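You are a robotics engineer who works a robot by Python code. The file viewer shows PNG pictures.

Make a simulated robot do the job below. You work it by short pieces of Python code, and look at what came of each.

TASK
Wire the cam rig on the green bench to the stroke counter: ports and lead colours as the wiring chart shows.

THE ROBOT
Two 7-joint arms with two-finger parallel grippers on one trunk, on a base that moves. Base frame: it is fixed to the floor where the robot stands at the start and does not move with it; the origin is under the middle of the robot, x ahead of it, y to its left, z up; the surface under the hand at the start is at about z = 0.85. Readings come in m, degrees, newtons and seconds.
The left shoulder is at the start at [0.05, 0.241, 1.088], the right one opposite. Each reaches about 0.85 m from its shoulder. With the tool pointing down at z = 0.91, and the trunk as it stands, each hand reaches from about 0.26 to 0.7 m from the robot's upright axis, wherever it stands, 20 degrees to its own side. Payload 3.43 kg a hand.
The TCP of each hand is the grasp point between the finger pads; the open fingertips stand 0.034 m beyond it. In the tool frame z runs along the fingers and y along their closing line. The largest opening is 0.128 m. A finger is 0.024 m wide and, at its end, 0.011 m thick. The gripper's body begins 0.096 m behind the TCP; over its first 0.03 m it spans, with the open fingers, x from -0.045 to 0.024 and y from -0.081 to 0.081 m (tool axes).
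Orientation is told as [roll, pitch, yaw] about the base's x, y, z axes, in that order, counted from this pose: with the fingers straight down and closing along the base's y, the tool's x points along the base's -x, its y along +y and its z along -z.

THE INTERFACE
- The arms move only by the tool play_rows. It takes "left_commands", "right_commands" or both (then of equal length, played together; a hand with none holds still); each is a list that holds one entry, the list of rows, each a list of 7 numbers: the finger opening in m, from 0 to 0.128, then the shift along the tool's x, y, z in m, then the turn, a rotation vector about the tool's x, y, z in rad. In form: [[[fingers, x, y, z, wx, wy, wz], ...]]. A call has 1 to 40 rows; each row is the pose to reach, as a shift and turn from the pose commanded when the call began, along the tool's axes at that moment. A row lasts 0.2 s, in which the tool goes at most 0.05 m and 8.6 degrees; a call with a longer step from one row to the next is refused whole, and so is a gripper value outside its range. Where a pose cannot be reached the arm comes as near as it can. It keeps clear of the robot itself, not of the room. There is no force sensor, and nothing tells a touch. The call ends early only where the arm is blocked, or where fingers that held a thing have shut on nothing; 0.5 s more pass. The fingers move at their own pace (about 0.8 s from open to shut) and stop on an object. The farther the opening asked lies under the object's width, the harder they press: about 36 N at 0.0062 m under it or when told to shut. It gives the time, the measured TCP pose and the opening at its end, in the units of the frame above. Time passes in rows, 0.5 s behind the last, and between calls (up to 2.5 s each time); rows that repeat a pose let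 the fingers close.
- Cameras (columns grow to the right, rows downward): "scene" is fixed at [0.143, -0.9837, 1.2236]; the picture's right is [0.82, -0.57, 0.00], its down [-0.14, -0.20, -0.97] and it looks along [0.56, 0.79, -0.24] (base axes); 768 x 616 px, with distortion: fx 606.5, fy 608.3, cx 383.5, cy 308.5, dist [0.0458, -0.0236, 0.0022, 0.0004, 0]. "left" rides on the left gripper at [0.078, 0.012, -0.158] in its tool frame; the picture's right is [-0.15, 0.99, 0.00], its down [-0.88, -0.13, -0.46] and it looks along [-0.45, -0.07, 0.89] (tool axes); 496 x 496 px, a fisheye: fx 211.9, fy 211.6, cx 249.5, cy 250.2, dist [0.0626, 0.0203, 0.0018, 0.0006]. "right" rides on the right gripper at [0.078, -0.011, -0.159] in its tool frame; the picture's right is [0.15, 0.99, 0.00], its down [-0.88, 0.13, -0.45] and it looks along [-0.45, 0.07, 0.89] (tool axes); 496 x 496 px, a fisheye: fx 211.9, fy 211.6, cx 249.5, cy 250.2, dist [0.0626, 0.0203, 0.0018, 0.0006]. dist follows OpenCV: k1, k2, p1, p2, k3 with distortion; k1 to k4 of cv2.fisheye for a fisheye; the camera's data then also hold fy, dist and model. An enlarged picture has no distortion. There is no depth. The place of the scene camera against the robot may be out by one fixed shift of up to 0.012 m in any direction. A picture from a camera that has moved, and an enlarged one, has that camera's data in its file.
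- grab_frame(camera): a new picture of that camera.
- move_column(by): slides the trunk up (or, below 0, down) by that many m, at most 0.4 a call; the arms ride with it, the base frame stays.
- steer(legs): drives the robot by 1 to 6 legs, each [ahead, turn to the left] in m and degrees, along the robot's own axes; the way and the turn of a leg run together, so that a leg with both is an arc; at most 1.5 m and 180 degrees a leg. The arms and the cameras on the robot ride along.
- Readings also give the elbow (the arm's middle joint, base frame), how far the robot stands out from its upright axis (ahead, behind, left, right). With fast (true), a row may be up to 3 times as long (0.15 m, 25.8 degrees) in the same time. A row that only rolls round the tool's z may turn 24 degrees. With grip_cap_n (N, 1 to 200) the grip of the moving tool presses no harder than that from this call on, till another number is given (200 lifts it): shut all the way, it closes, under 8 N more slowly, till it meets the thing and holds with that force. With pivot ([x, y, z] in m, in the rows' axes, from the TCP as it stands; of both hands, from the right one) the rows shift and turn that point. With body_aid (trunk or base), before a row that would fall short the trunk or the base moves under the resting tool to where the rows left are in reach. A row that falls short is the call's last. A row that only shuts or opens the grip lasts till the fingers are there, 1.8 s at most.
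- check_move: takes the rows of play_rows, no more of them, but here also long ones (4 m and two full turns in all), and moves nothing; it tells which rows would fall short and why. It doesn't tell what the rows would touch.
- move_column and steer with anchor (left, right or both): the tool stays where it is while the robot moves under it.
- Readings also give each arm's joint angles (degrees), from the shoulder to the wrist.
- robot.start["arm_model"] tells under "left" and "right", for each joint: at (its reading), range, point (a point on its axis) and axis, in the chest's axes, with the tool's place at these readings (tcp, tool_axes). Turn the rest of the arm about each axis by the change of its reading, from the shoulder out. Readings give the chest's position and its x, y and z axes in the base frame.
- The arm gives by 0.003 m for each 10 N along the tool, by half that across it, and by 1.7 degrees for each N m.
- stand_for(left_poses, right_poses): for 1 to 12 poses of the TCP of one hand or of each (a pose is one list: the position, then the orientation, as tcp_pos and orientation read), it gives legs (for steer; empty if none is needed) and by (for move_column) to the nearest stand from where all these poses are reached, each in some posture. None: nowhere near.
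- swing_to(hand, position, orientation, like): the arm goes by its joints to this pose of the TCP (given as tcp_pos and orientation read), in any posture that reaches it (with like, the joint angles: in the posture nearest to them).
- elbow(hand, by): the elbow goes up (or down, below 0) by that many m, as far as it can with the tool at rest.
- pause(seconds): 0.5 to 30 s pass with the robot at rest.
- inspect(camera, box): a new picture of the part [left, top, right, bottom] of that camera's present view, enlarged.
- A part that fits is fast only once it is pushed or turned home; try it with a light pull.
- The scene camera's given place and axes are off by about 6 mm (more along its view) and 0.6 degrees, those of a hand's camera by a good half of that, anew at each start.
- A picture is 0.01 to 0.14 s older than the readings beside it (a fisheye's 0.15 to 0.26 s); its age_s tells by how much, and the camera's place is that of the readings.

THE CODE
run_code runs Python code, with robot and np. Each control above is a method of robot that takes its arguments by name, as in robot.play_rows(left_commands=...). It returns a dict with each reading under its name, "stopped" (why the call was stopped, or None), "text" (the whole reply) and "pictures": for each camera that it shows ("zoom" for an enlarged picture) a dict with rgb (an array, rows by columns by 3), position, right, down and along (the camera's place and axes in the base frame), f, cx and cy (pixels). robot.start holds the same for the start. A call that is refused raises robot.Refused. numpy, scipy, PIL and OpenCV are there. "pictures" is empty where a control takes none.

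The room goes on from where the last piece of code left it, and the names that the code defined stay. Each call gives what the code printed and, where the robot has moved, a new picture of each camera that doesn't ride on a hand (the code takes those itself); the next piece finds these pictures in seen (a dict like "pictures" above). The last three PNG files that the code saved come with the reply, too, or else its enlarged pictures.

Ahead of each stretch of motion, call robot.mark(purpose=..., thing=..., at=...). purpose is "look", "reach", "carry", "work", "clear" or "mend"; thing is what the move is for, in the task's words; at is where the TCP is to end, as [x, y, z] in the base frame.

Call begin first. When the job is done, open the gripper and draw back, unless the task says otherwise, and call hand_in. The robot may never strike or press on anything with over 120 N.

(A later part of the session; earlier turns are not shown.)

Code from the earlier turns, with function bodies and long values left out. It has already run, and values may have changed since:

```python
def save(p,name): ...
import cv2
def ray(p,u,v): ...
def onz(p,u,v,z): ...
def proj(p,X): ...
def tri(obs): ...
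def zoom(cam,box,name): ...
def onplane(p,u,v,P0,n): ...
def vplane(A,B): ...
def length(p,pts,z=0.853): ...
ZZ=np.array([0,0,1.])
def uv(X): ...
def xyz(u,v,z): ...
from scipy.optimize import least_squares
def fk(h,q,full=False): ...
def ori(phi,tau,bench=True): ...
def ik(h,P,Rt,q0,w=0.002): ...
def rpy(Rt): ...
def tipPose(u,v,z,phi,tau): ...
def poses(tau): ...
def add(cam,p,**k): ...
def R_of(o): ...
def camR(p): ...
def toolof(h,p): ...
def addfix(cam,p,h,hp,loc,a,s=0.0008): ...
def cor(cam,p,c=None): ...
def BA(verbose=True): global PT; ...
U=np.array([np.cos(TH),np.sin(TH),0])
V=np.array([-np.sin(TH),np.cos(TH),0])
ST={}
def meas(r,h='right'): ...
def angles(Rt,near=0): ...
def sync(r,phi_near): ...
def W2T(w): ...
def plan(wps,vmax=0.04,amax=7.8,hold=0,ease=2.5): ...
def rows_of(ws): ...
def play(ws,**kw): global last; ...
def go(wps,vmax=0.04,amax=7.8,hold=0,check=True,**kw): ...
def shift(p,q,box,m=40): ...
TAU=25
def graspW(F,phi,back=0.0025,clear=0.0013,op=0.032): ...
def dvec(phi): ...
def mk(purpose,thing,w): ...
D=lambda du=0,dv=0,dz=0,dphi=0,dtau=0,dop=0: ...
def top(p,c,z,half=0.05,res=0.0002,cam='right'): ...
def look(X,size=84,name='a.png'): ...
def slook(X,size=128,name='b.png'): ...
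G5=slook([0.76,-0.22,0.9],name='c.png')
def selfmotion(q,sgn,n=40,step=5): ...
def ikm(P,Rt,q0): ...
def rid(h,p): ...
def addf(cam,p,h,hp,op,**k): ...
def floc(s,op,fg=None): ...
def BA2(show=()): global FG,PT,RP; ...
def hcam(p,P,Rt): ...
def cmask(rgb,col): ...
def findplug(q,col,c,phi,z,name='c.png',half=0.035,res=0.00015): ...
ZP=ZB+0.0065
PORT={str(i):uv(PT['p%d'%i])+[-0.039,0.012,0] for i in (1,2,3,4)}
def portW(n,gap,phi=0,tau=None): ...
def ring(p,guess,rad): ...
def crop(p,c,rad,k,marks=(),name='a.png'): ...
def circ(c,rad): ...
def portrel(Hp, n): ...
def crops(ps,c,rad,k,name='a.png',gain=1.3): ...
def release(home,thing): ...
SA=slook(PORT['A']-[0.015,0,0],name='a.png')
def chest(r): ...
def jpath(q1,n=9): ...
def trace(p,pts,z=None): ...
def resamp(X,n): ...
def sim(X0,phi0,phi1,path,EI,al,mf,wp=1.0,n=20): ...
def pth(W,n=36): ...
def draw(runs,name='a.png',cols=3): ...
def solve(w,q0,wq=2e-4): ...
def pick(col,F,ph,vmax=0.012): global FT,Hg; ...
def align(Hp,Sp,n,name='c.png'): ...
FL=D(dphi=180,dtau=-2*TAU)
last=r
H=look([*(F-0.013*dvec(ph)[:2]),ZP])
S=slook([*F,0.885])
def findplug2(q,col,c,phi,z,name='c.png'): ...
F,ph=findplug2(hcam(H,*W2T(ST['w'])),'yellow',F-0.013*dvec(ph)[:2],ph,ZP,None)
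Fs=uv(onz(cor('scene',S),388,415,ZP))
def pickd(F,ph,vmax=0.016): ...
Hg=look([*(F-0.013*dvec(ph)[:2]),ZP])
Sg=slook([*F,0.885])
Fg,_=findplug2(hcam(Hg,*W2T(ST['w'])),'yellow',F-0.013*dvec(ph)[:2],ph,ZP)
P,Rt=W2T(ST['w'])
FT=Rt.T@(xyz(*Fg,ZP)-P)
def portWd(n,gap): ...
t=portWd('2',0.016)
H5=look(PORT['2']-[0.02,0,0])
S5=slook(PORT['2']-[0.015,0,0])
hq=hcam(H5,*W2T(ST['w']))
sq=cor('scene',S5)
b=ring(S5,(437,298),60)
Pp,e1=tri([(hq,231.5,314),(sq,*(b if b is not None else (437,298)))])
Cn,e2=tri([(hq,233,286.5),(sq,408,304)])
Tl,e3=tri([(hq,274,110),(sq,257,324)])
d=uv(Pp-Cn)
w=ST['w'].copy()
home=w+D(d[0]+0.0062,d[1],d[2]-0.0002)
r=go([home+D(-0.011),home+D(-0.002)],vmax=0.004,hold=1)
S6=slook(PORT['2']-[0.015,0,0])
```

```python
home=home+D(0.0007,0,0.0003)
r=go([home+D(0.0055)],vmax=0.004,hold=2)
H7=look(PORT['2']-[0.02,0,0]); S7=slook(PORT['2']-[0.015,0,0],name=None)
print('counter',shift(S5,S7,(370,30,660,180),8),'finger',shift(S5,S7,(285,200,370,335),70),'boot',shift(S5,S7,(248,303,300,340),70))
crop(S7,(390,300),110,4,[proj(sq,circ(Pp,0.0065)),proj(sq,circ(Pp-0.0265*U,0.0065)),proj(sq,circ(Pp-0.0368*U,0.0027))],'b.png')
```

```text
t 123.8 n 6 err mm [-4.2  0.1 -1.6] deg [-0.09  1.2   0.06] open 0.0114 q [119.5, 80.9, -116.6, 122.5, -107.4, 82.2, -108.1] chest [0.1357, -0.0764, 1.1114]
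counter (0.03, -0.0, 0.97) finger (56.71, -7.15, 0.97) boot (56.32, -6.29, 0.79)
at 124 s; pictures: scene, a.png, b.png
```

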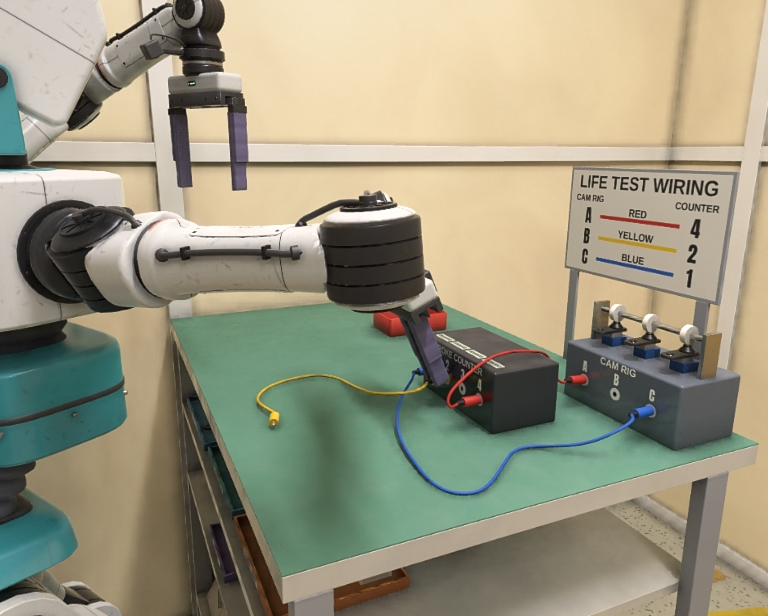

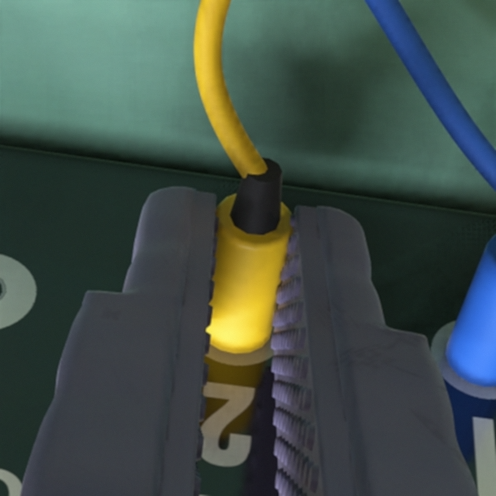

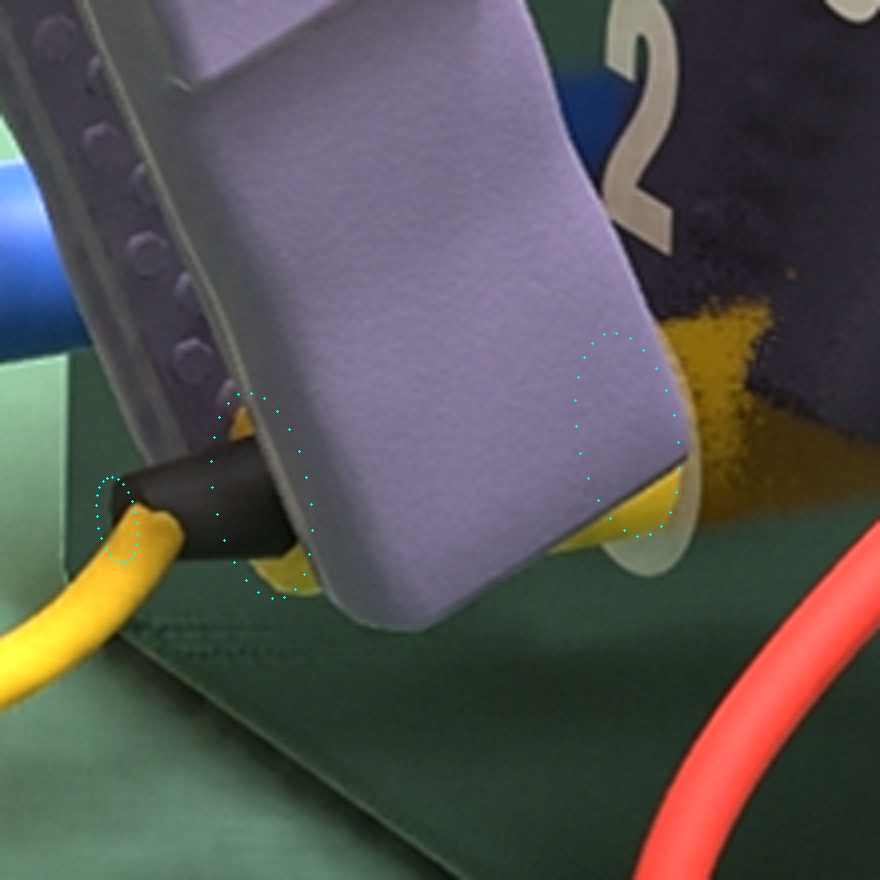

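```python
r=go([home+D(-0.0012)],vmax=0.004,hold=1)
S8=slook(PORT['2']-[0.015,0,0],name=None); s=shift(S7,S8,(304,297,356,334),30); print('boot',s)
Sy=slook([*F,0.885],name=None); sy=shift(Sg,Sy,(180,380,250,445),60); print('y1',sy)
assert abs(s[0])<2
F=uv(onz(cor('scene',Sy),214+sy[0],414+sy[1],ZP))[:2]; ph=-114; print(F)
release(home+D(-0.0002),'yellow plug in counter port 2')
w=ST['w'].copy(); g=graspW(F,ph,back=0.004,op=0.028)+FL
mk('reach','yellow lead, second plug',g)
r=go([w+D(-0.008,0,0.03),[0.62,-0.18,0.975,135,-25,0.028],g+D(dz=0.035)],vmax=0.03,hold=2)
H=look([*(F-0.013*dvec(ph)[:2]),ZP]); S=slook(PORT['2']-[0.015,0,0])
F,ph=findplug2(hcam(H,*W2T(ST['w'])),'yellow',F-0.013*dvec(ph)[:2],ph,ZP)
print(uv(toolof('right',H)[0])-ST['w'][:3])
```

```text
t 124.9 n 5 err mm [ 2.1  0.8 -1.3] deg [-0.09  0.2  -0.04] open 0.0114 q [119.4, 81.5, -116.5, 123.8, -108.7, 82.2, -107.2] chest [0.1385, -0.0772, 1.1113]
boot (-0.42, 1.9, 0.99)
y1 (-1.2, -0.28, 0.85)
[ 0.4948 -0.1685]
t 126.0 n 2 err mm [0.5 1.1 0.3] deg [-0.09  0.2  -0.04] open 0.0279 q [119.4, 81.2, -116.3, 123.6, -108.6, 82.2, -107.2] chest [0.138, -0.077, 1.1113]
t 130.1 n 20 err mm [ 0.2  0.1 -0.6] deg [-0.15  0.16 -0.04] open 0.0279 q [121.2, 49.8, -119.1, 128.4, -62.5, 95.4, 34.1] chest [0.1378, -0.076, 1.1095]
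plug F [ 0.4938 -0.1733] phi -108.6 len 0.0299 wid 0.0132
 corrected F [ 0.4958 -0.1673]
[-0.0007 -0.0016  0.0002]
at 130 s; pictures: scene, a.png, b.png, c.png
```

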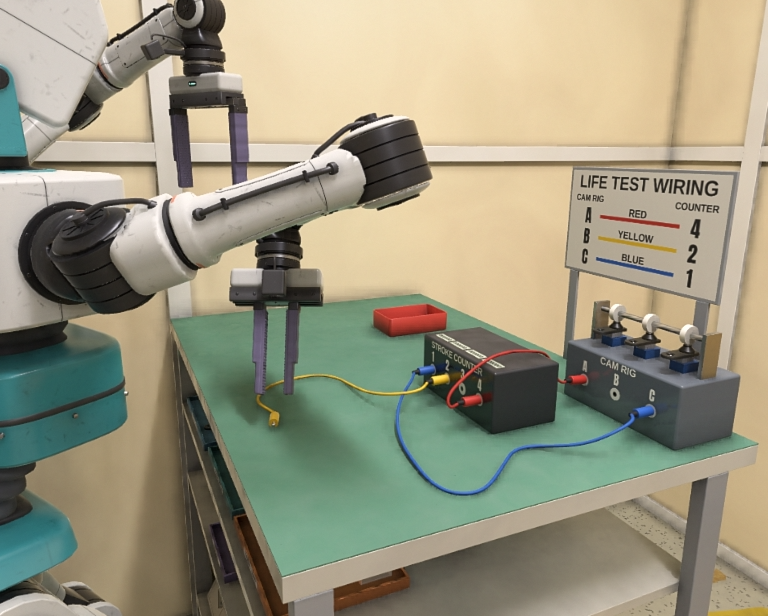

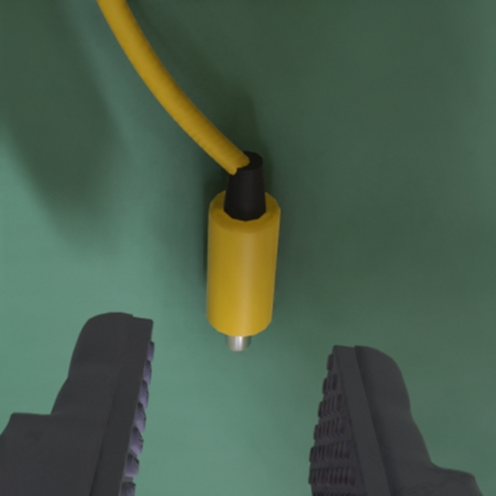

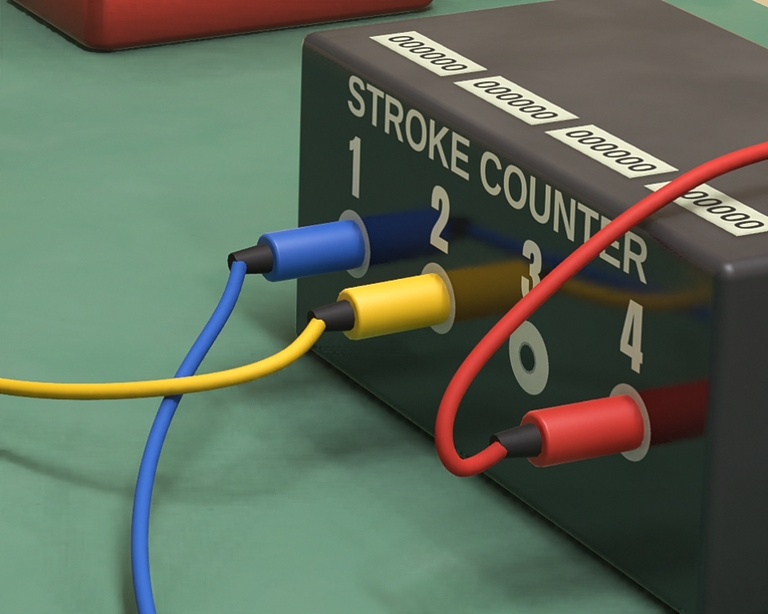

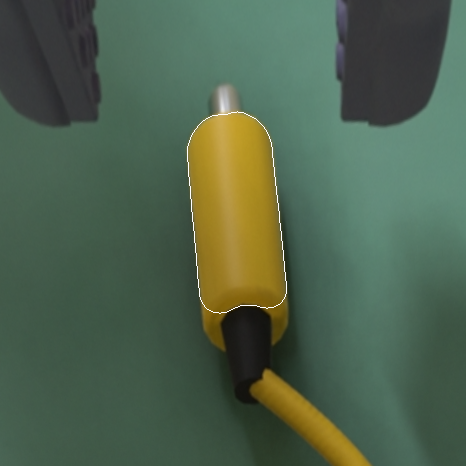

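```python
w=pickd(F,ph,vmax=0.013)
Hg=look([*(F-0.013*dvec(ph)[:2]),ZP],name='c.png'); Fg,_=findplug2(hcam(Hg,*W2T(ST['w'])),'yellow',F-0.013*dvec(ph)[:2],ph,ZP,None)
P,Rt=W2T(ST['w']); FT=Rt.T@(xyz(*Fg,ZP)-P); print('F in tool',FT)
assert 0.010<last['right_opening']<0.014 and np.linalg.norm(FT-[-0.0131,0,0.04])<0.0022
FT[1]=0.0
t=portWd('B',0.016); mk('carry','yellow lead, second plug to cam rig port B',portWd('B',0))
r=go([w+D(0.002,-0.008,0.03,3),[0.585,-0.30,0.955,125,-25,0],[0.71,-0.37,0.955,170,-25,0],[0.86,-0.36,0.942,180,-25,0],t+D(-0.008,-0.002,0.002),t],vmax=0.03,hold=2)
H5=look(PORT['B']-[0.02,0,0]); S5=slook(PORT['B']-[0.015,0,0]); print(r['right_elbow'])
```

```text
t 132.3 n 8 err mm [0.7 1.5 1.5] deg [-0.13  0.24 -0.05] open 0.0113 q [116.1, 47.4, -120.6, 129.2, -68.8, 92.0, 32.3] chest [0.1378, -0.0759, 1.1095]
plug F [ 0.494  -0.1757] phi -105.6 len 0.03 wid 0.0116
 corrected F [ 0.4962 -0.1678]
F in tool [-0.0139  0.0005  0.0403]
CHECK right hand would fall short: row 8, 9, 10, 11, 12, 13, 14, 15, 16, 17, 18, 19, 20 (row 8: joint 3, 4, 6 at its end (1 is at the shoulder); short by 0.006 m and 2.0 degrees; another posture of the arm reaches the last pose; with body_aid the robot looks for a place from which the rows are in reach)
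Traceback (most recent call last):
  File "code72", line 8, in <module>
    r=go([w+D(0.002,-0.008,0.03,3),[0.585,-0.30,0.955,125,-25,0],[0.71,-0.37,0.955,170,-25,0],[0.86,-0.36,0.942,180,-25,0],t+D(-0.008,-0.002,0.002),t],vmax=0.03,hold=2)
  File "code16", line 46, in go
    if 'every row is in reach' not in c['text']: print('CHECK',c['text']); raise RuntimeError('not in reach')
                                                                           ^^^^^^^^^^^^^^^^^^^^^^^^^^^^^^^^^^
RuntimeError: not in reach
at 132 s; pictures: scene, c.png
```

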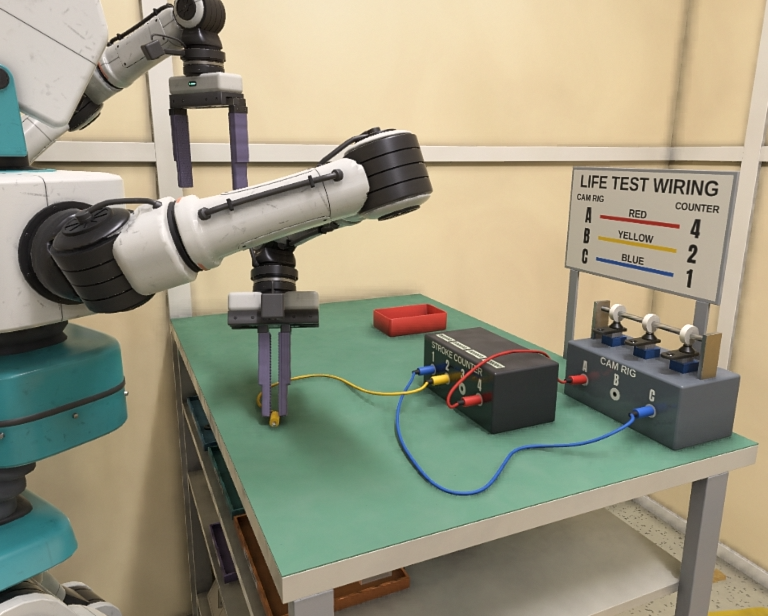

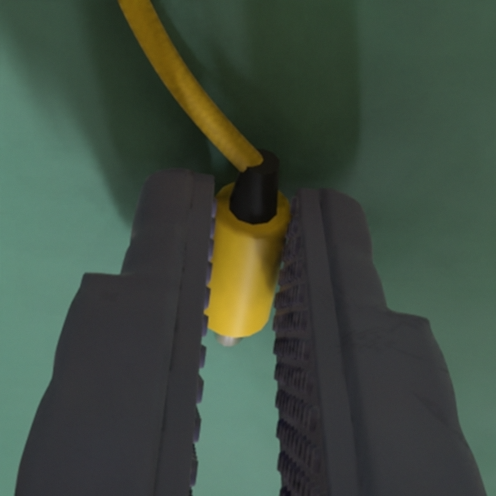

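```python
r=go([w+D(0.005,-0.006,0.028,0),[0.635,-0.29,0.95,95,-25,0],[0.735,-0.375,0.952,138,-25,0],[0.86,-0.362,0.942,176,-25,0],t+D(-0.008,-0.002,0.002),t],vmax=0.03,hold=2)
H5=look(PORT['B']-[0.02,0,0]); S5=slook(PORT['B']-[0.015,0,0]); print(r['right_elbow'],[l for l in r['text'].split('\n') if 'reach' in l])
```

```text
t 137.4 n 24 err mm [ 0.9 -0.9  0.2] deg [-0.18 -0.1  -0.28] open 0.0114 q [121.0, 78.3, -123.4, 77.3, -95.9, 66.4, -150.1] chest [0.1369, -0.0762, 1.1107]
[0.4386, -0.5409, 1.1404] []
at 137 s; pictures: scene, a.png, b.png
```

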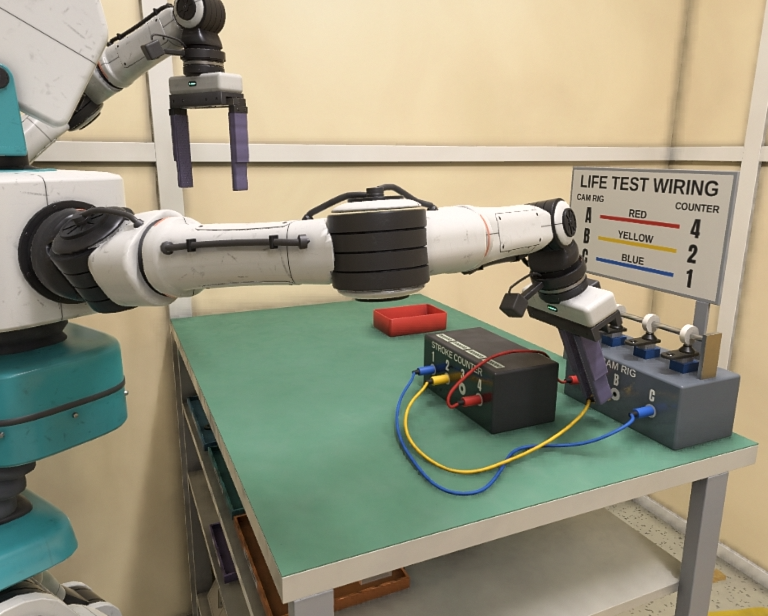

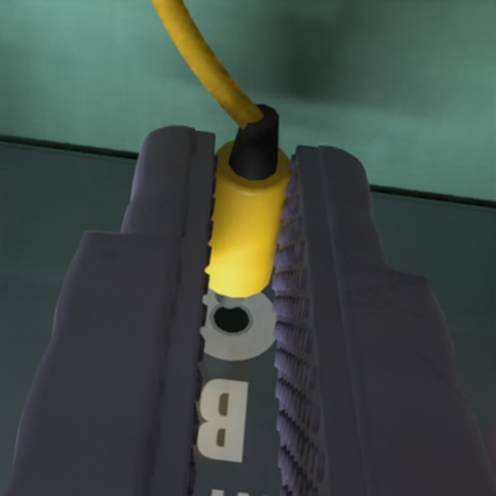

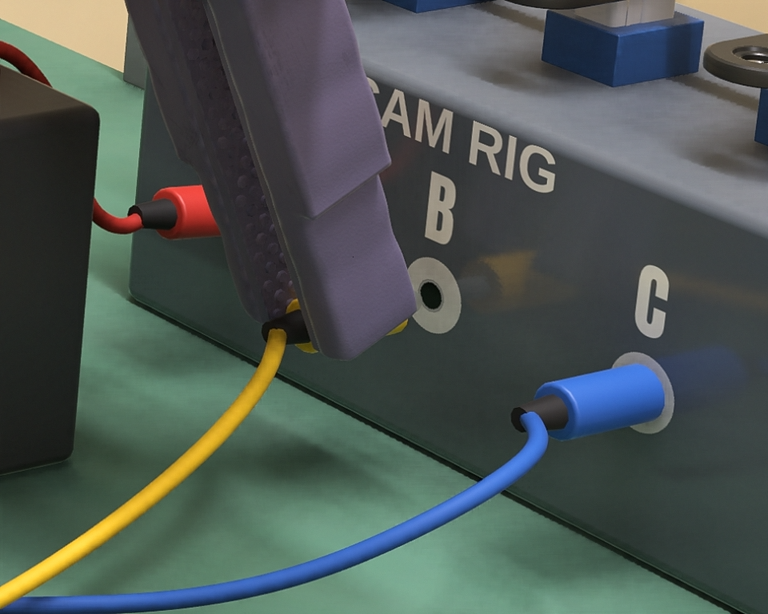

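```python
hq=hcam(H5,*W2T(ST['w'])); sq=cor('scene',S5)
Pp,e1=tri([(hq,231,318.5),(sq,431.5,295.5)]); Tl,e3=tri([(hq,264,114),(sq,269,331)])
Cn=onz(hq,229,292,Tl[2]); print(uv(Pp),uv(Tl),uv(Cn),e1,e3)
d=uv(Pp-Tl); d[1]=uv(Pp-Cn)[1]; d[0]-=0.0364; print(d*1000)
assert abs(d[1])<0.002 and abs(d[2])<0.002 and 0.012<d[0]<0.019
w=ST['w'].copy(); home=w+D(d[0],d[1],d[2])
mk('work','yellow plug into cam rig port B',home)
r=go([home+D(-0.011),home+D(-0.0025)],vmax=0.004,hold=1)
H6=look(PORT['B']-[0.02,0,0]); S6=slook(PORT['B']-[0.015,0,0],name=None)
print('rig',shift(S5,S6,(470,130,560,200),8),'finger',shift(S5,S6,(305,200,385,340),70),proj(sq,Cn+xyz(*(ST['w']-w)[:3]))-proj(sq,Cn))
crop(S6,(390,300),110,4,[proj(sq,circ(Pp,0.0065)),proj(sq,circ(Pp-0.0265*U,0.0065)),proj(sq,circ(Pp-0.0364*U,0.0027))],'b.png')
```

```text
[ 0.948  -0.3415  0.8904] [ 0.8966 -0.3427  0.8905] [ 0.9395 -0.3427  0.8905] [0.0004, 0.0004] [0.0007, 0.0007]
[14.9937  1.2246 -0.1554]
t 138.8 n 7 err mm [-3.1 -1.5 -0.7] deg [-0.36  0.6  -0.27] open 0.0114 q [119.2, 75.6, -123.2, 73.1, -93.4, 65.7, -152.0] chest [0.1369, -0.0764, 1.1097]
rig (0.01, -0.0, 1.0) finger (28.88, -6.78, 0.99) [[35.9311 -9.4349]]
at 139 s; pictures: scene, a.png, b.png
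```

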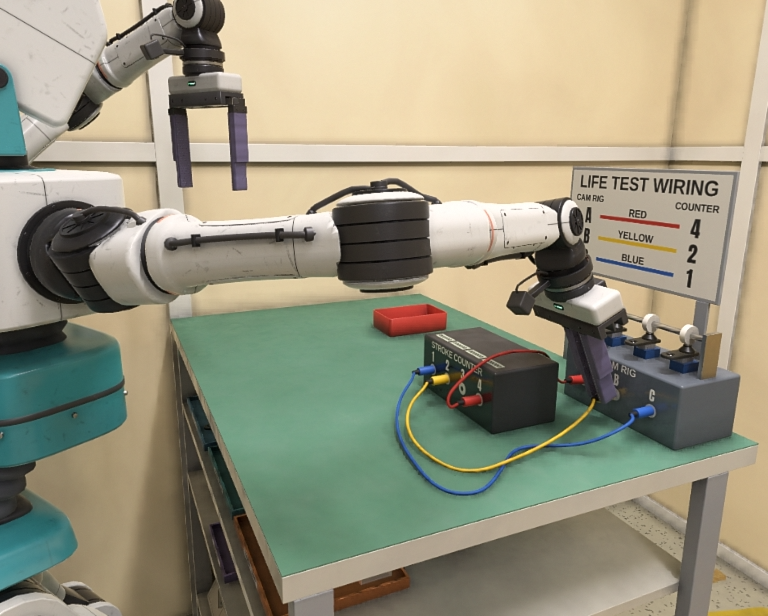

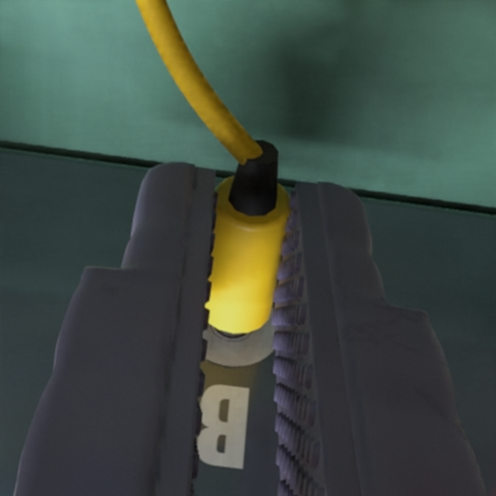

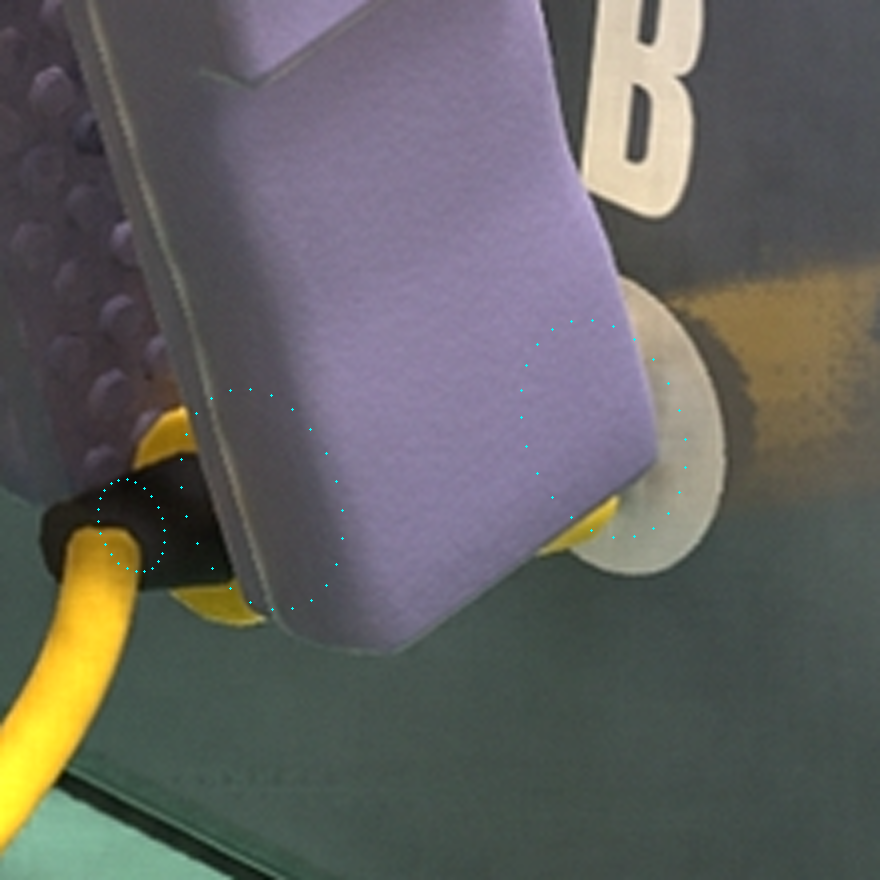

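```python
home=home+D(0.0008,0,0)
r=go([home+D(0.0058)],vmax=0.004,hold=2)
H7=look(PORT['B']-[0.02,0,0]); S7=slook(PORT['B']-[0.015,0,0],name=None)
print('rig',shift(S5,S7,(500,140,560,200),8),'finger',shift(S5,S7,(305,200,385,340),70))
Pq=onplane(sq,431.5,295.5,Pp,U)
crop(S7,(390,300),110,4,[proj(sq,circ(Pq,0.0065)),proj(sq,circ(Pq-0.0265*U,0.0065)),proj(sq,circ(Pq-0.0364*U,0.0027))],'b.png')
```

```text
t 140.3 n 7 err mm [-7.2  0.7  0.3] deg [-0.36  1.2  -0.37] open 0.0114 q [117.9, 73.6, -122.9, 70.1, -91.5, 65.7, -153.4] chest [0.1351, -0.075, 1.1096]
rig (0.02, -0.01, 1.0) finger (46.16, -9.92, 0.98)
at 140 s; pictures: scene, a.png, b.png
```

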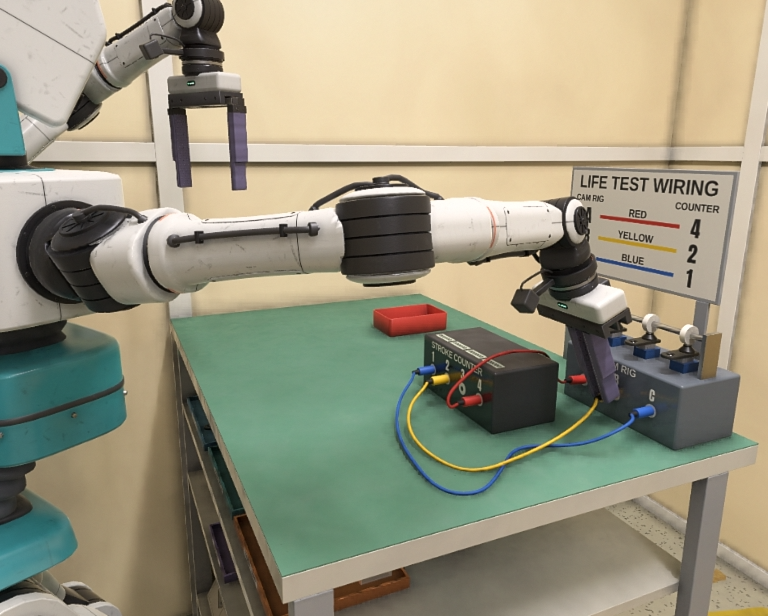

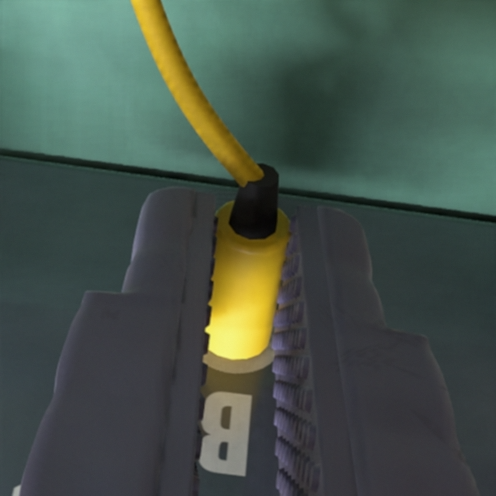

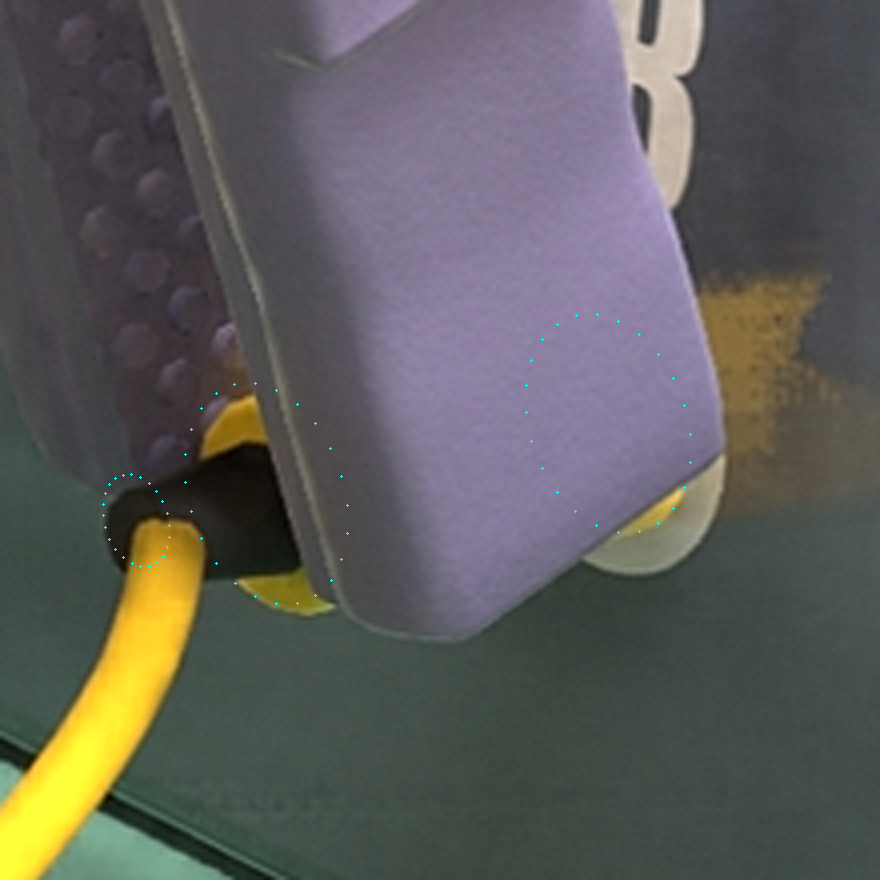

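```python
r=go([home+D(-0.002)],vmax=0.004,hold=1)
S8=slook(PORT['B']-[0.015,0,0],name=None); s=shift(S7,S8,(302,295,360,340),30); print('boot',s)
assert abs(s[0])<2
release(home+D(-0.001),'yellow plug in cam rig port B')
w=ST['w'].copy(); e=np.array([0.76,-0.35,1.10,172,-22,0.10]); mk('clear','cam rig and stroke counter',e)
r=go([w+D(-0.004,0,0.025),w+D(-0.014,-0.002,0.07),e],vmax=0.035,hold=1)
E1=slook(PORT['B']-[0.015,0,0],name='a.png'); E2=slook(PORT['2']-[0.015,0,0],name='b.png'); EA=slook(PORT['A']-[0.015,0,0],name=None)
print('red in A since release',shift(SA,EA,(310,262,460,335),10))
E3=look([0.83,-0.28,0.9],190,'c.png')
Gn=slook([0.76,-0.22,0.9],name=None); print('counter since slide',shift(G5,Gn,(260,45,480,145),10),'moved',np.linalg.norm(PT['m3a']-PT['l3a']),np.linalg.norm(PT['m1a']-PT['l1a']))
```

```text
t 141.4 n 5 err mm [ 0.3 -0.5 -0.1] deg [-0.18  0.2  -0.08] open 0.0114 q [118.6, 75.1, -122.7, 72.3, -93.2, 65.1, -152.5] chest [0.1374, -0.0758, 1.1101]
boot (-0.16, 1.06, 0.99)
t 142.5 n 2 err mm [ 0.2  1.  -0.4] deg [-0.09  0.1  -0.14] open 0.0285 q [118.4, 74.9, -122.7, 72.1, -93.0, 64.9, -152.4] chest [0.137, -0.0754, 1.1101]
t 144.9 n 11 err mm [-2.1 -1.   0.6] deg [-0.04 -0.3  -0.  ] open 0.0994 q [141.8, 86.9, -103.9, 98.8, -99.2, 111.8, -136.8] chest [0.137, -0.0754, 1.1101]
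red in A since release (-0.04, -0.49, 0.99)
counter since slide (-5.76, -5.87, 0.99) moved 0.04072639550600897 0.04089752490291027
at 145 s; pictures: scene, a.png, b.png, c.png
```

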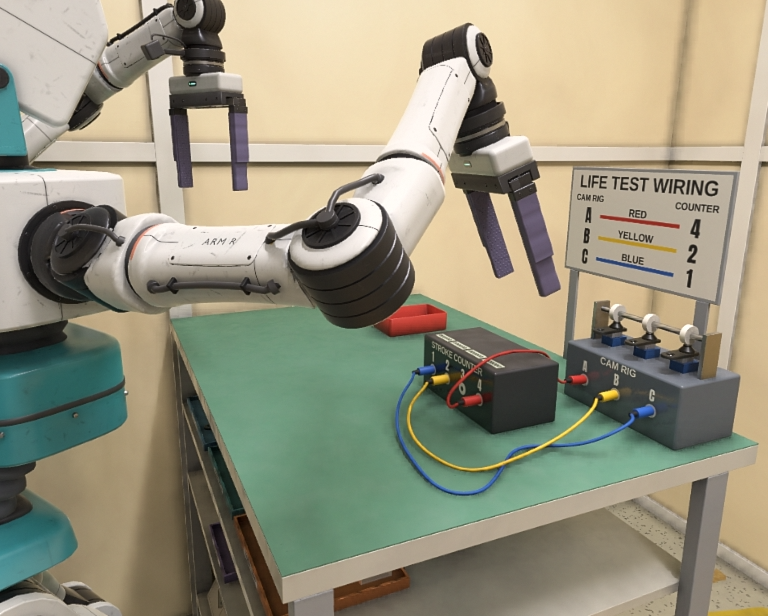

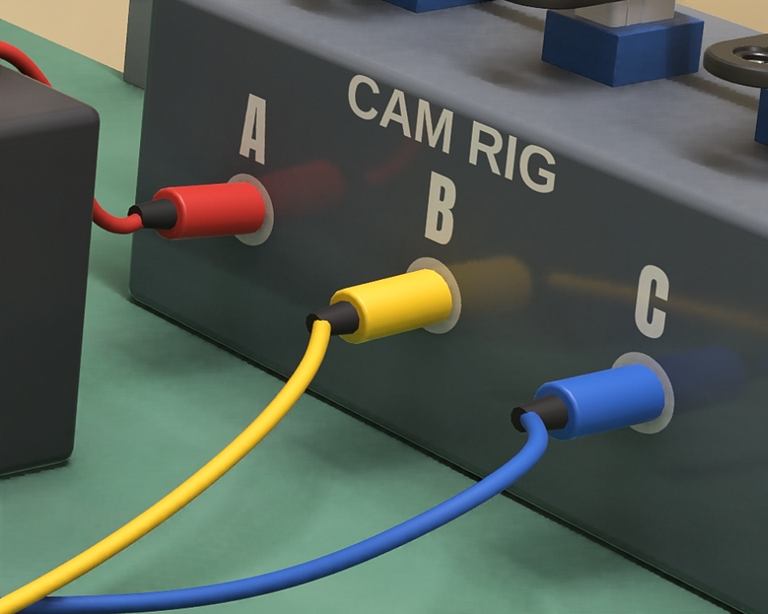

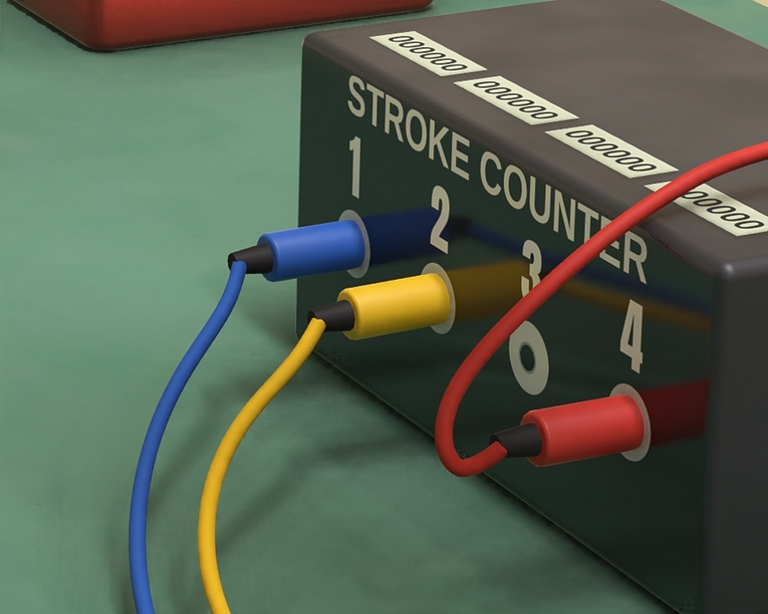

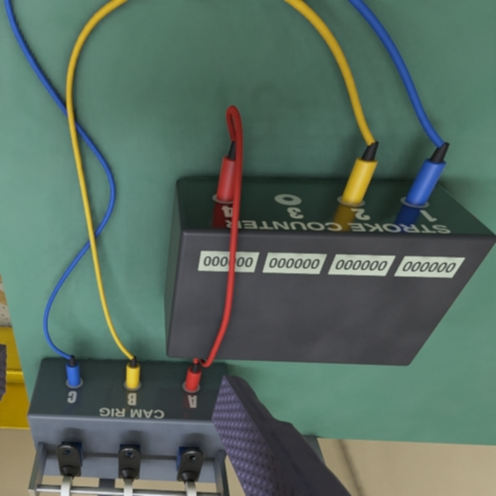

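```python
print('crop offset',Gn['cx']-G5['cx'],Gn['cy']-G5['cy'])
sq=cor('scene',EA); Pa=onplane(sq,431.7,297.8,xyz(*PORT['A']),U)
m=cv2.GaussianBlur(EA['rgb'],(0,0),.6).astype(float); mask=((m[...,0]>150)&(m[...,0]>1.6*m[...,1]))[255:340,330:460]
pts=np.argwhere(mask)[:,::-1]+[330,255]; hull=cv2.convexHull(pts.astype('float32'))[:,0]
an=np.linspace(0,2*np.pi,36,endpoint=False); N=np.c_[np.cos(an),np.sin(an)]; sup=(hull@N.T).max(0)+0.5
def model(x):
    gap,dz,p,rad=x; ax=np.cos(p)*U-np.sin(p)*ZZ; up=np.sin(p)*U+np.cos(p)*ZZ; c=Pa-gap*U+dz*ZZ; ring_=np.cos(an)[:,None]*V+np.sin(an)[:,None]*up
    return proj(sq,np.vstack([c+rad*ring_,c-0.0255*ax+rad*ring_,c-0.0265*ax+(rad-.001)*ring_]))
s=least_squares(lambda x:(model(x)@N.T).max(0)-sup,[0,0,0.05,0.0065],x_scale=[.001,.001,.02,.001]); print('gap mm',s.x[0]*1000,'dz',s.x[1]*1000,'tilt',np.degrees(s.x[2]),'r',s.x[3],'rms',s.fun.std())
crop(EA,(390,295),90,5,[model(s.x)],'a.png'); look(PORT['B']-[0.015,0,0],84,'b.png');
```

```text
crop offset -5.799999999999997 -5.799999999999997
gap mm -1.1182932115639344 dz 1.6471978046787128 tilt 10.572319542278999 r 0.004587588159551071 rms 2.646998063185604
at 145 s; pictures: a.png, b.png
```

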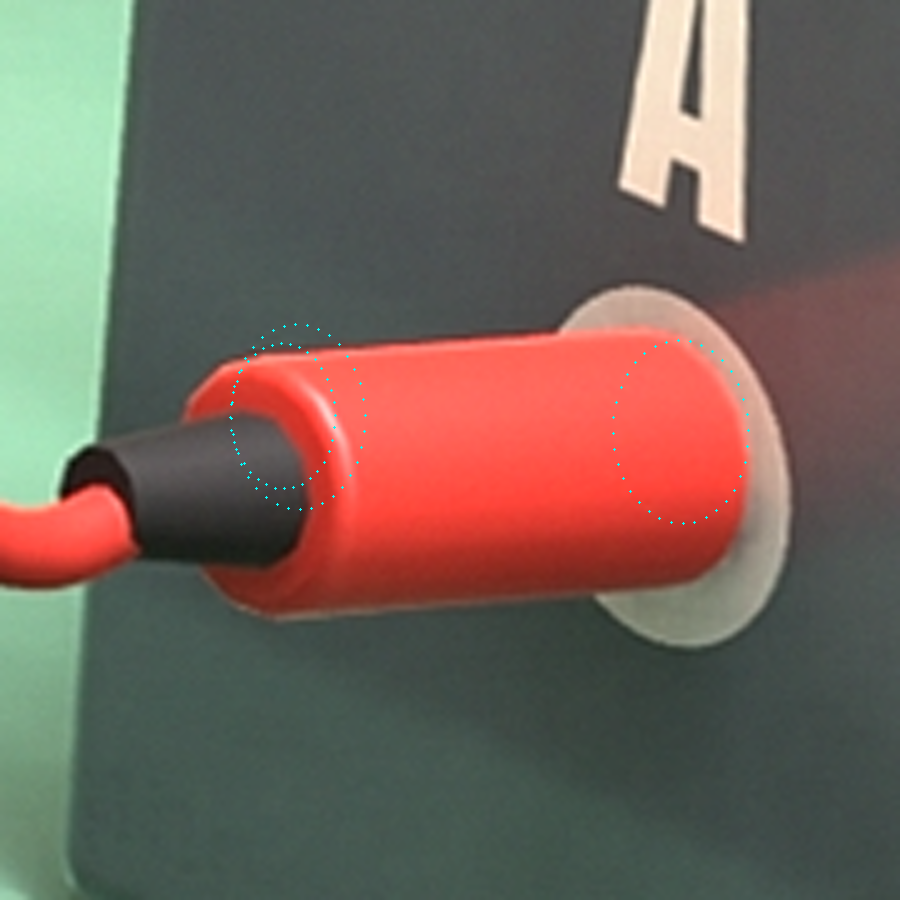

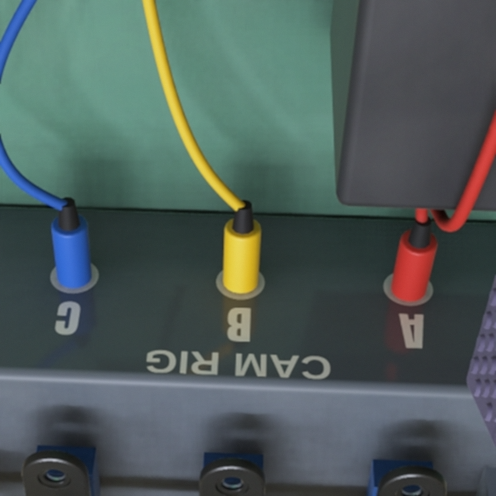

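```python
for nm,pic in (('at release',SA),('now',EA)):
    m=cv2.GaussianBlur(pic['rgb'],(0,0),.6).astype(float); mask=((m[...,0]>105)&(m[...,0]>1.55*m[...,1]))[255:340,333:460]
    pts=np.argwhere(mask)[:,::-1]+[333,255]; hull=cv2.convexHull(pts.astype('float32'))[:,0]; sup=(hull@N.T).max(0)+0.3
    s=least_squares(lambda x:(model(x)@N.T).max(0)-sup,[0,0,0.05,0.0065],x_scale=[.001,.001,.02,.001]); print(nm,'gap mm',s.x[0]*1000,'dz',s.x[1]*1000,'tilt',np.degrees(s.x[2]),'r',s.x[3],'rms',s.fun.std())
crop(EA,(390,295),90,5,[model(s.x)],'a.png')
print('tail 74->145',shift(SA,EA,(308,272,375,330),10),'137->145',shift(S5,E1,(125,180,195,240),10))
```

```text
at release gap mm -0.6752326857087899 dz 1.04981929505322 tilt 8.005566394493338 r 0.005521594917892758 rms 2.3595837494170957
now gap mm -0.5763750592679573 dz 1.1588772199043953 tilt 8.52376245603649 r 0.0055073902766524675 rms 2.2270319740322853
tail 74->145 (0.07, -0.71, 0.99) 137->145 (0.02, 0.02, 0.99)
at 145 s; pictures: a.png
```

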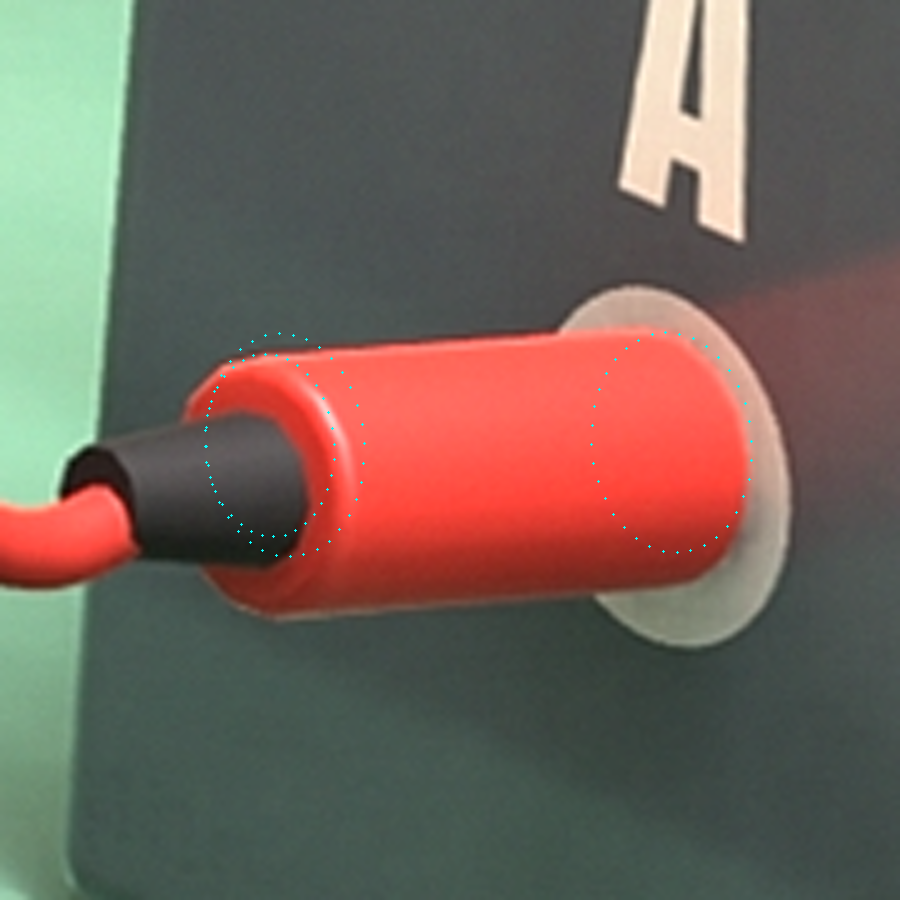

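Request:
hand_in()

```text
Handed in.
```

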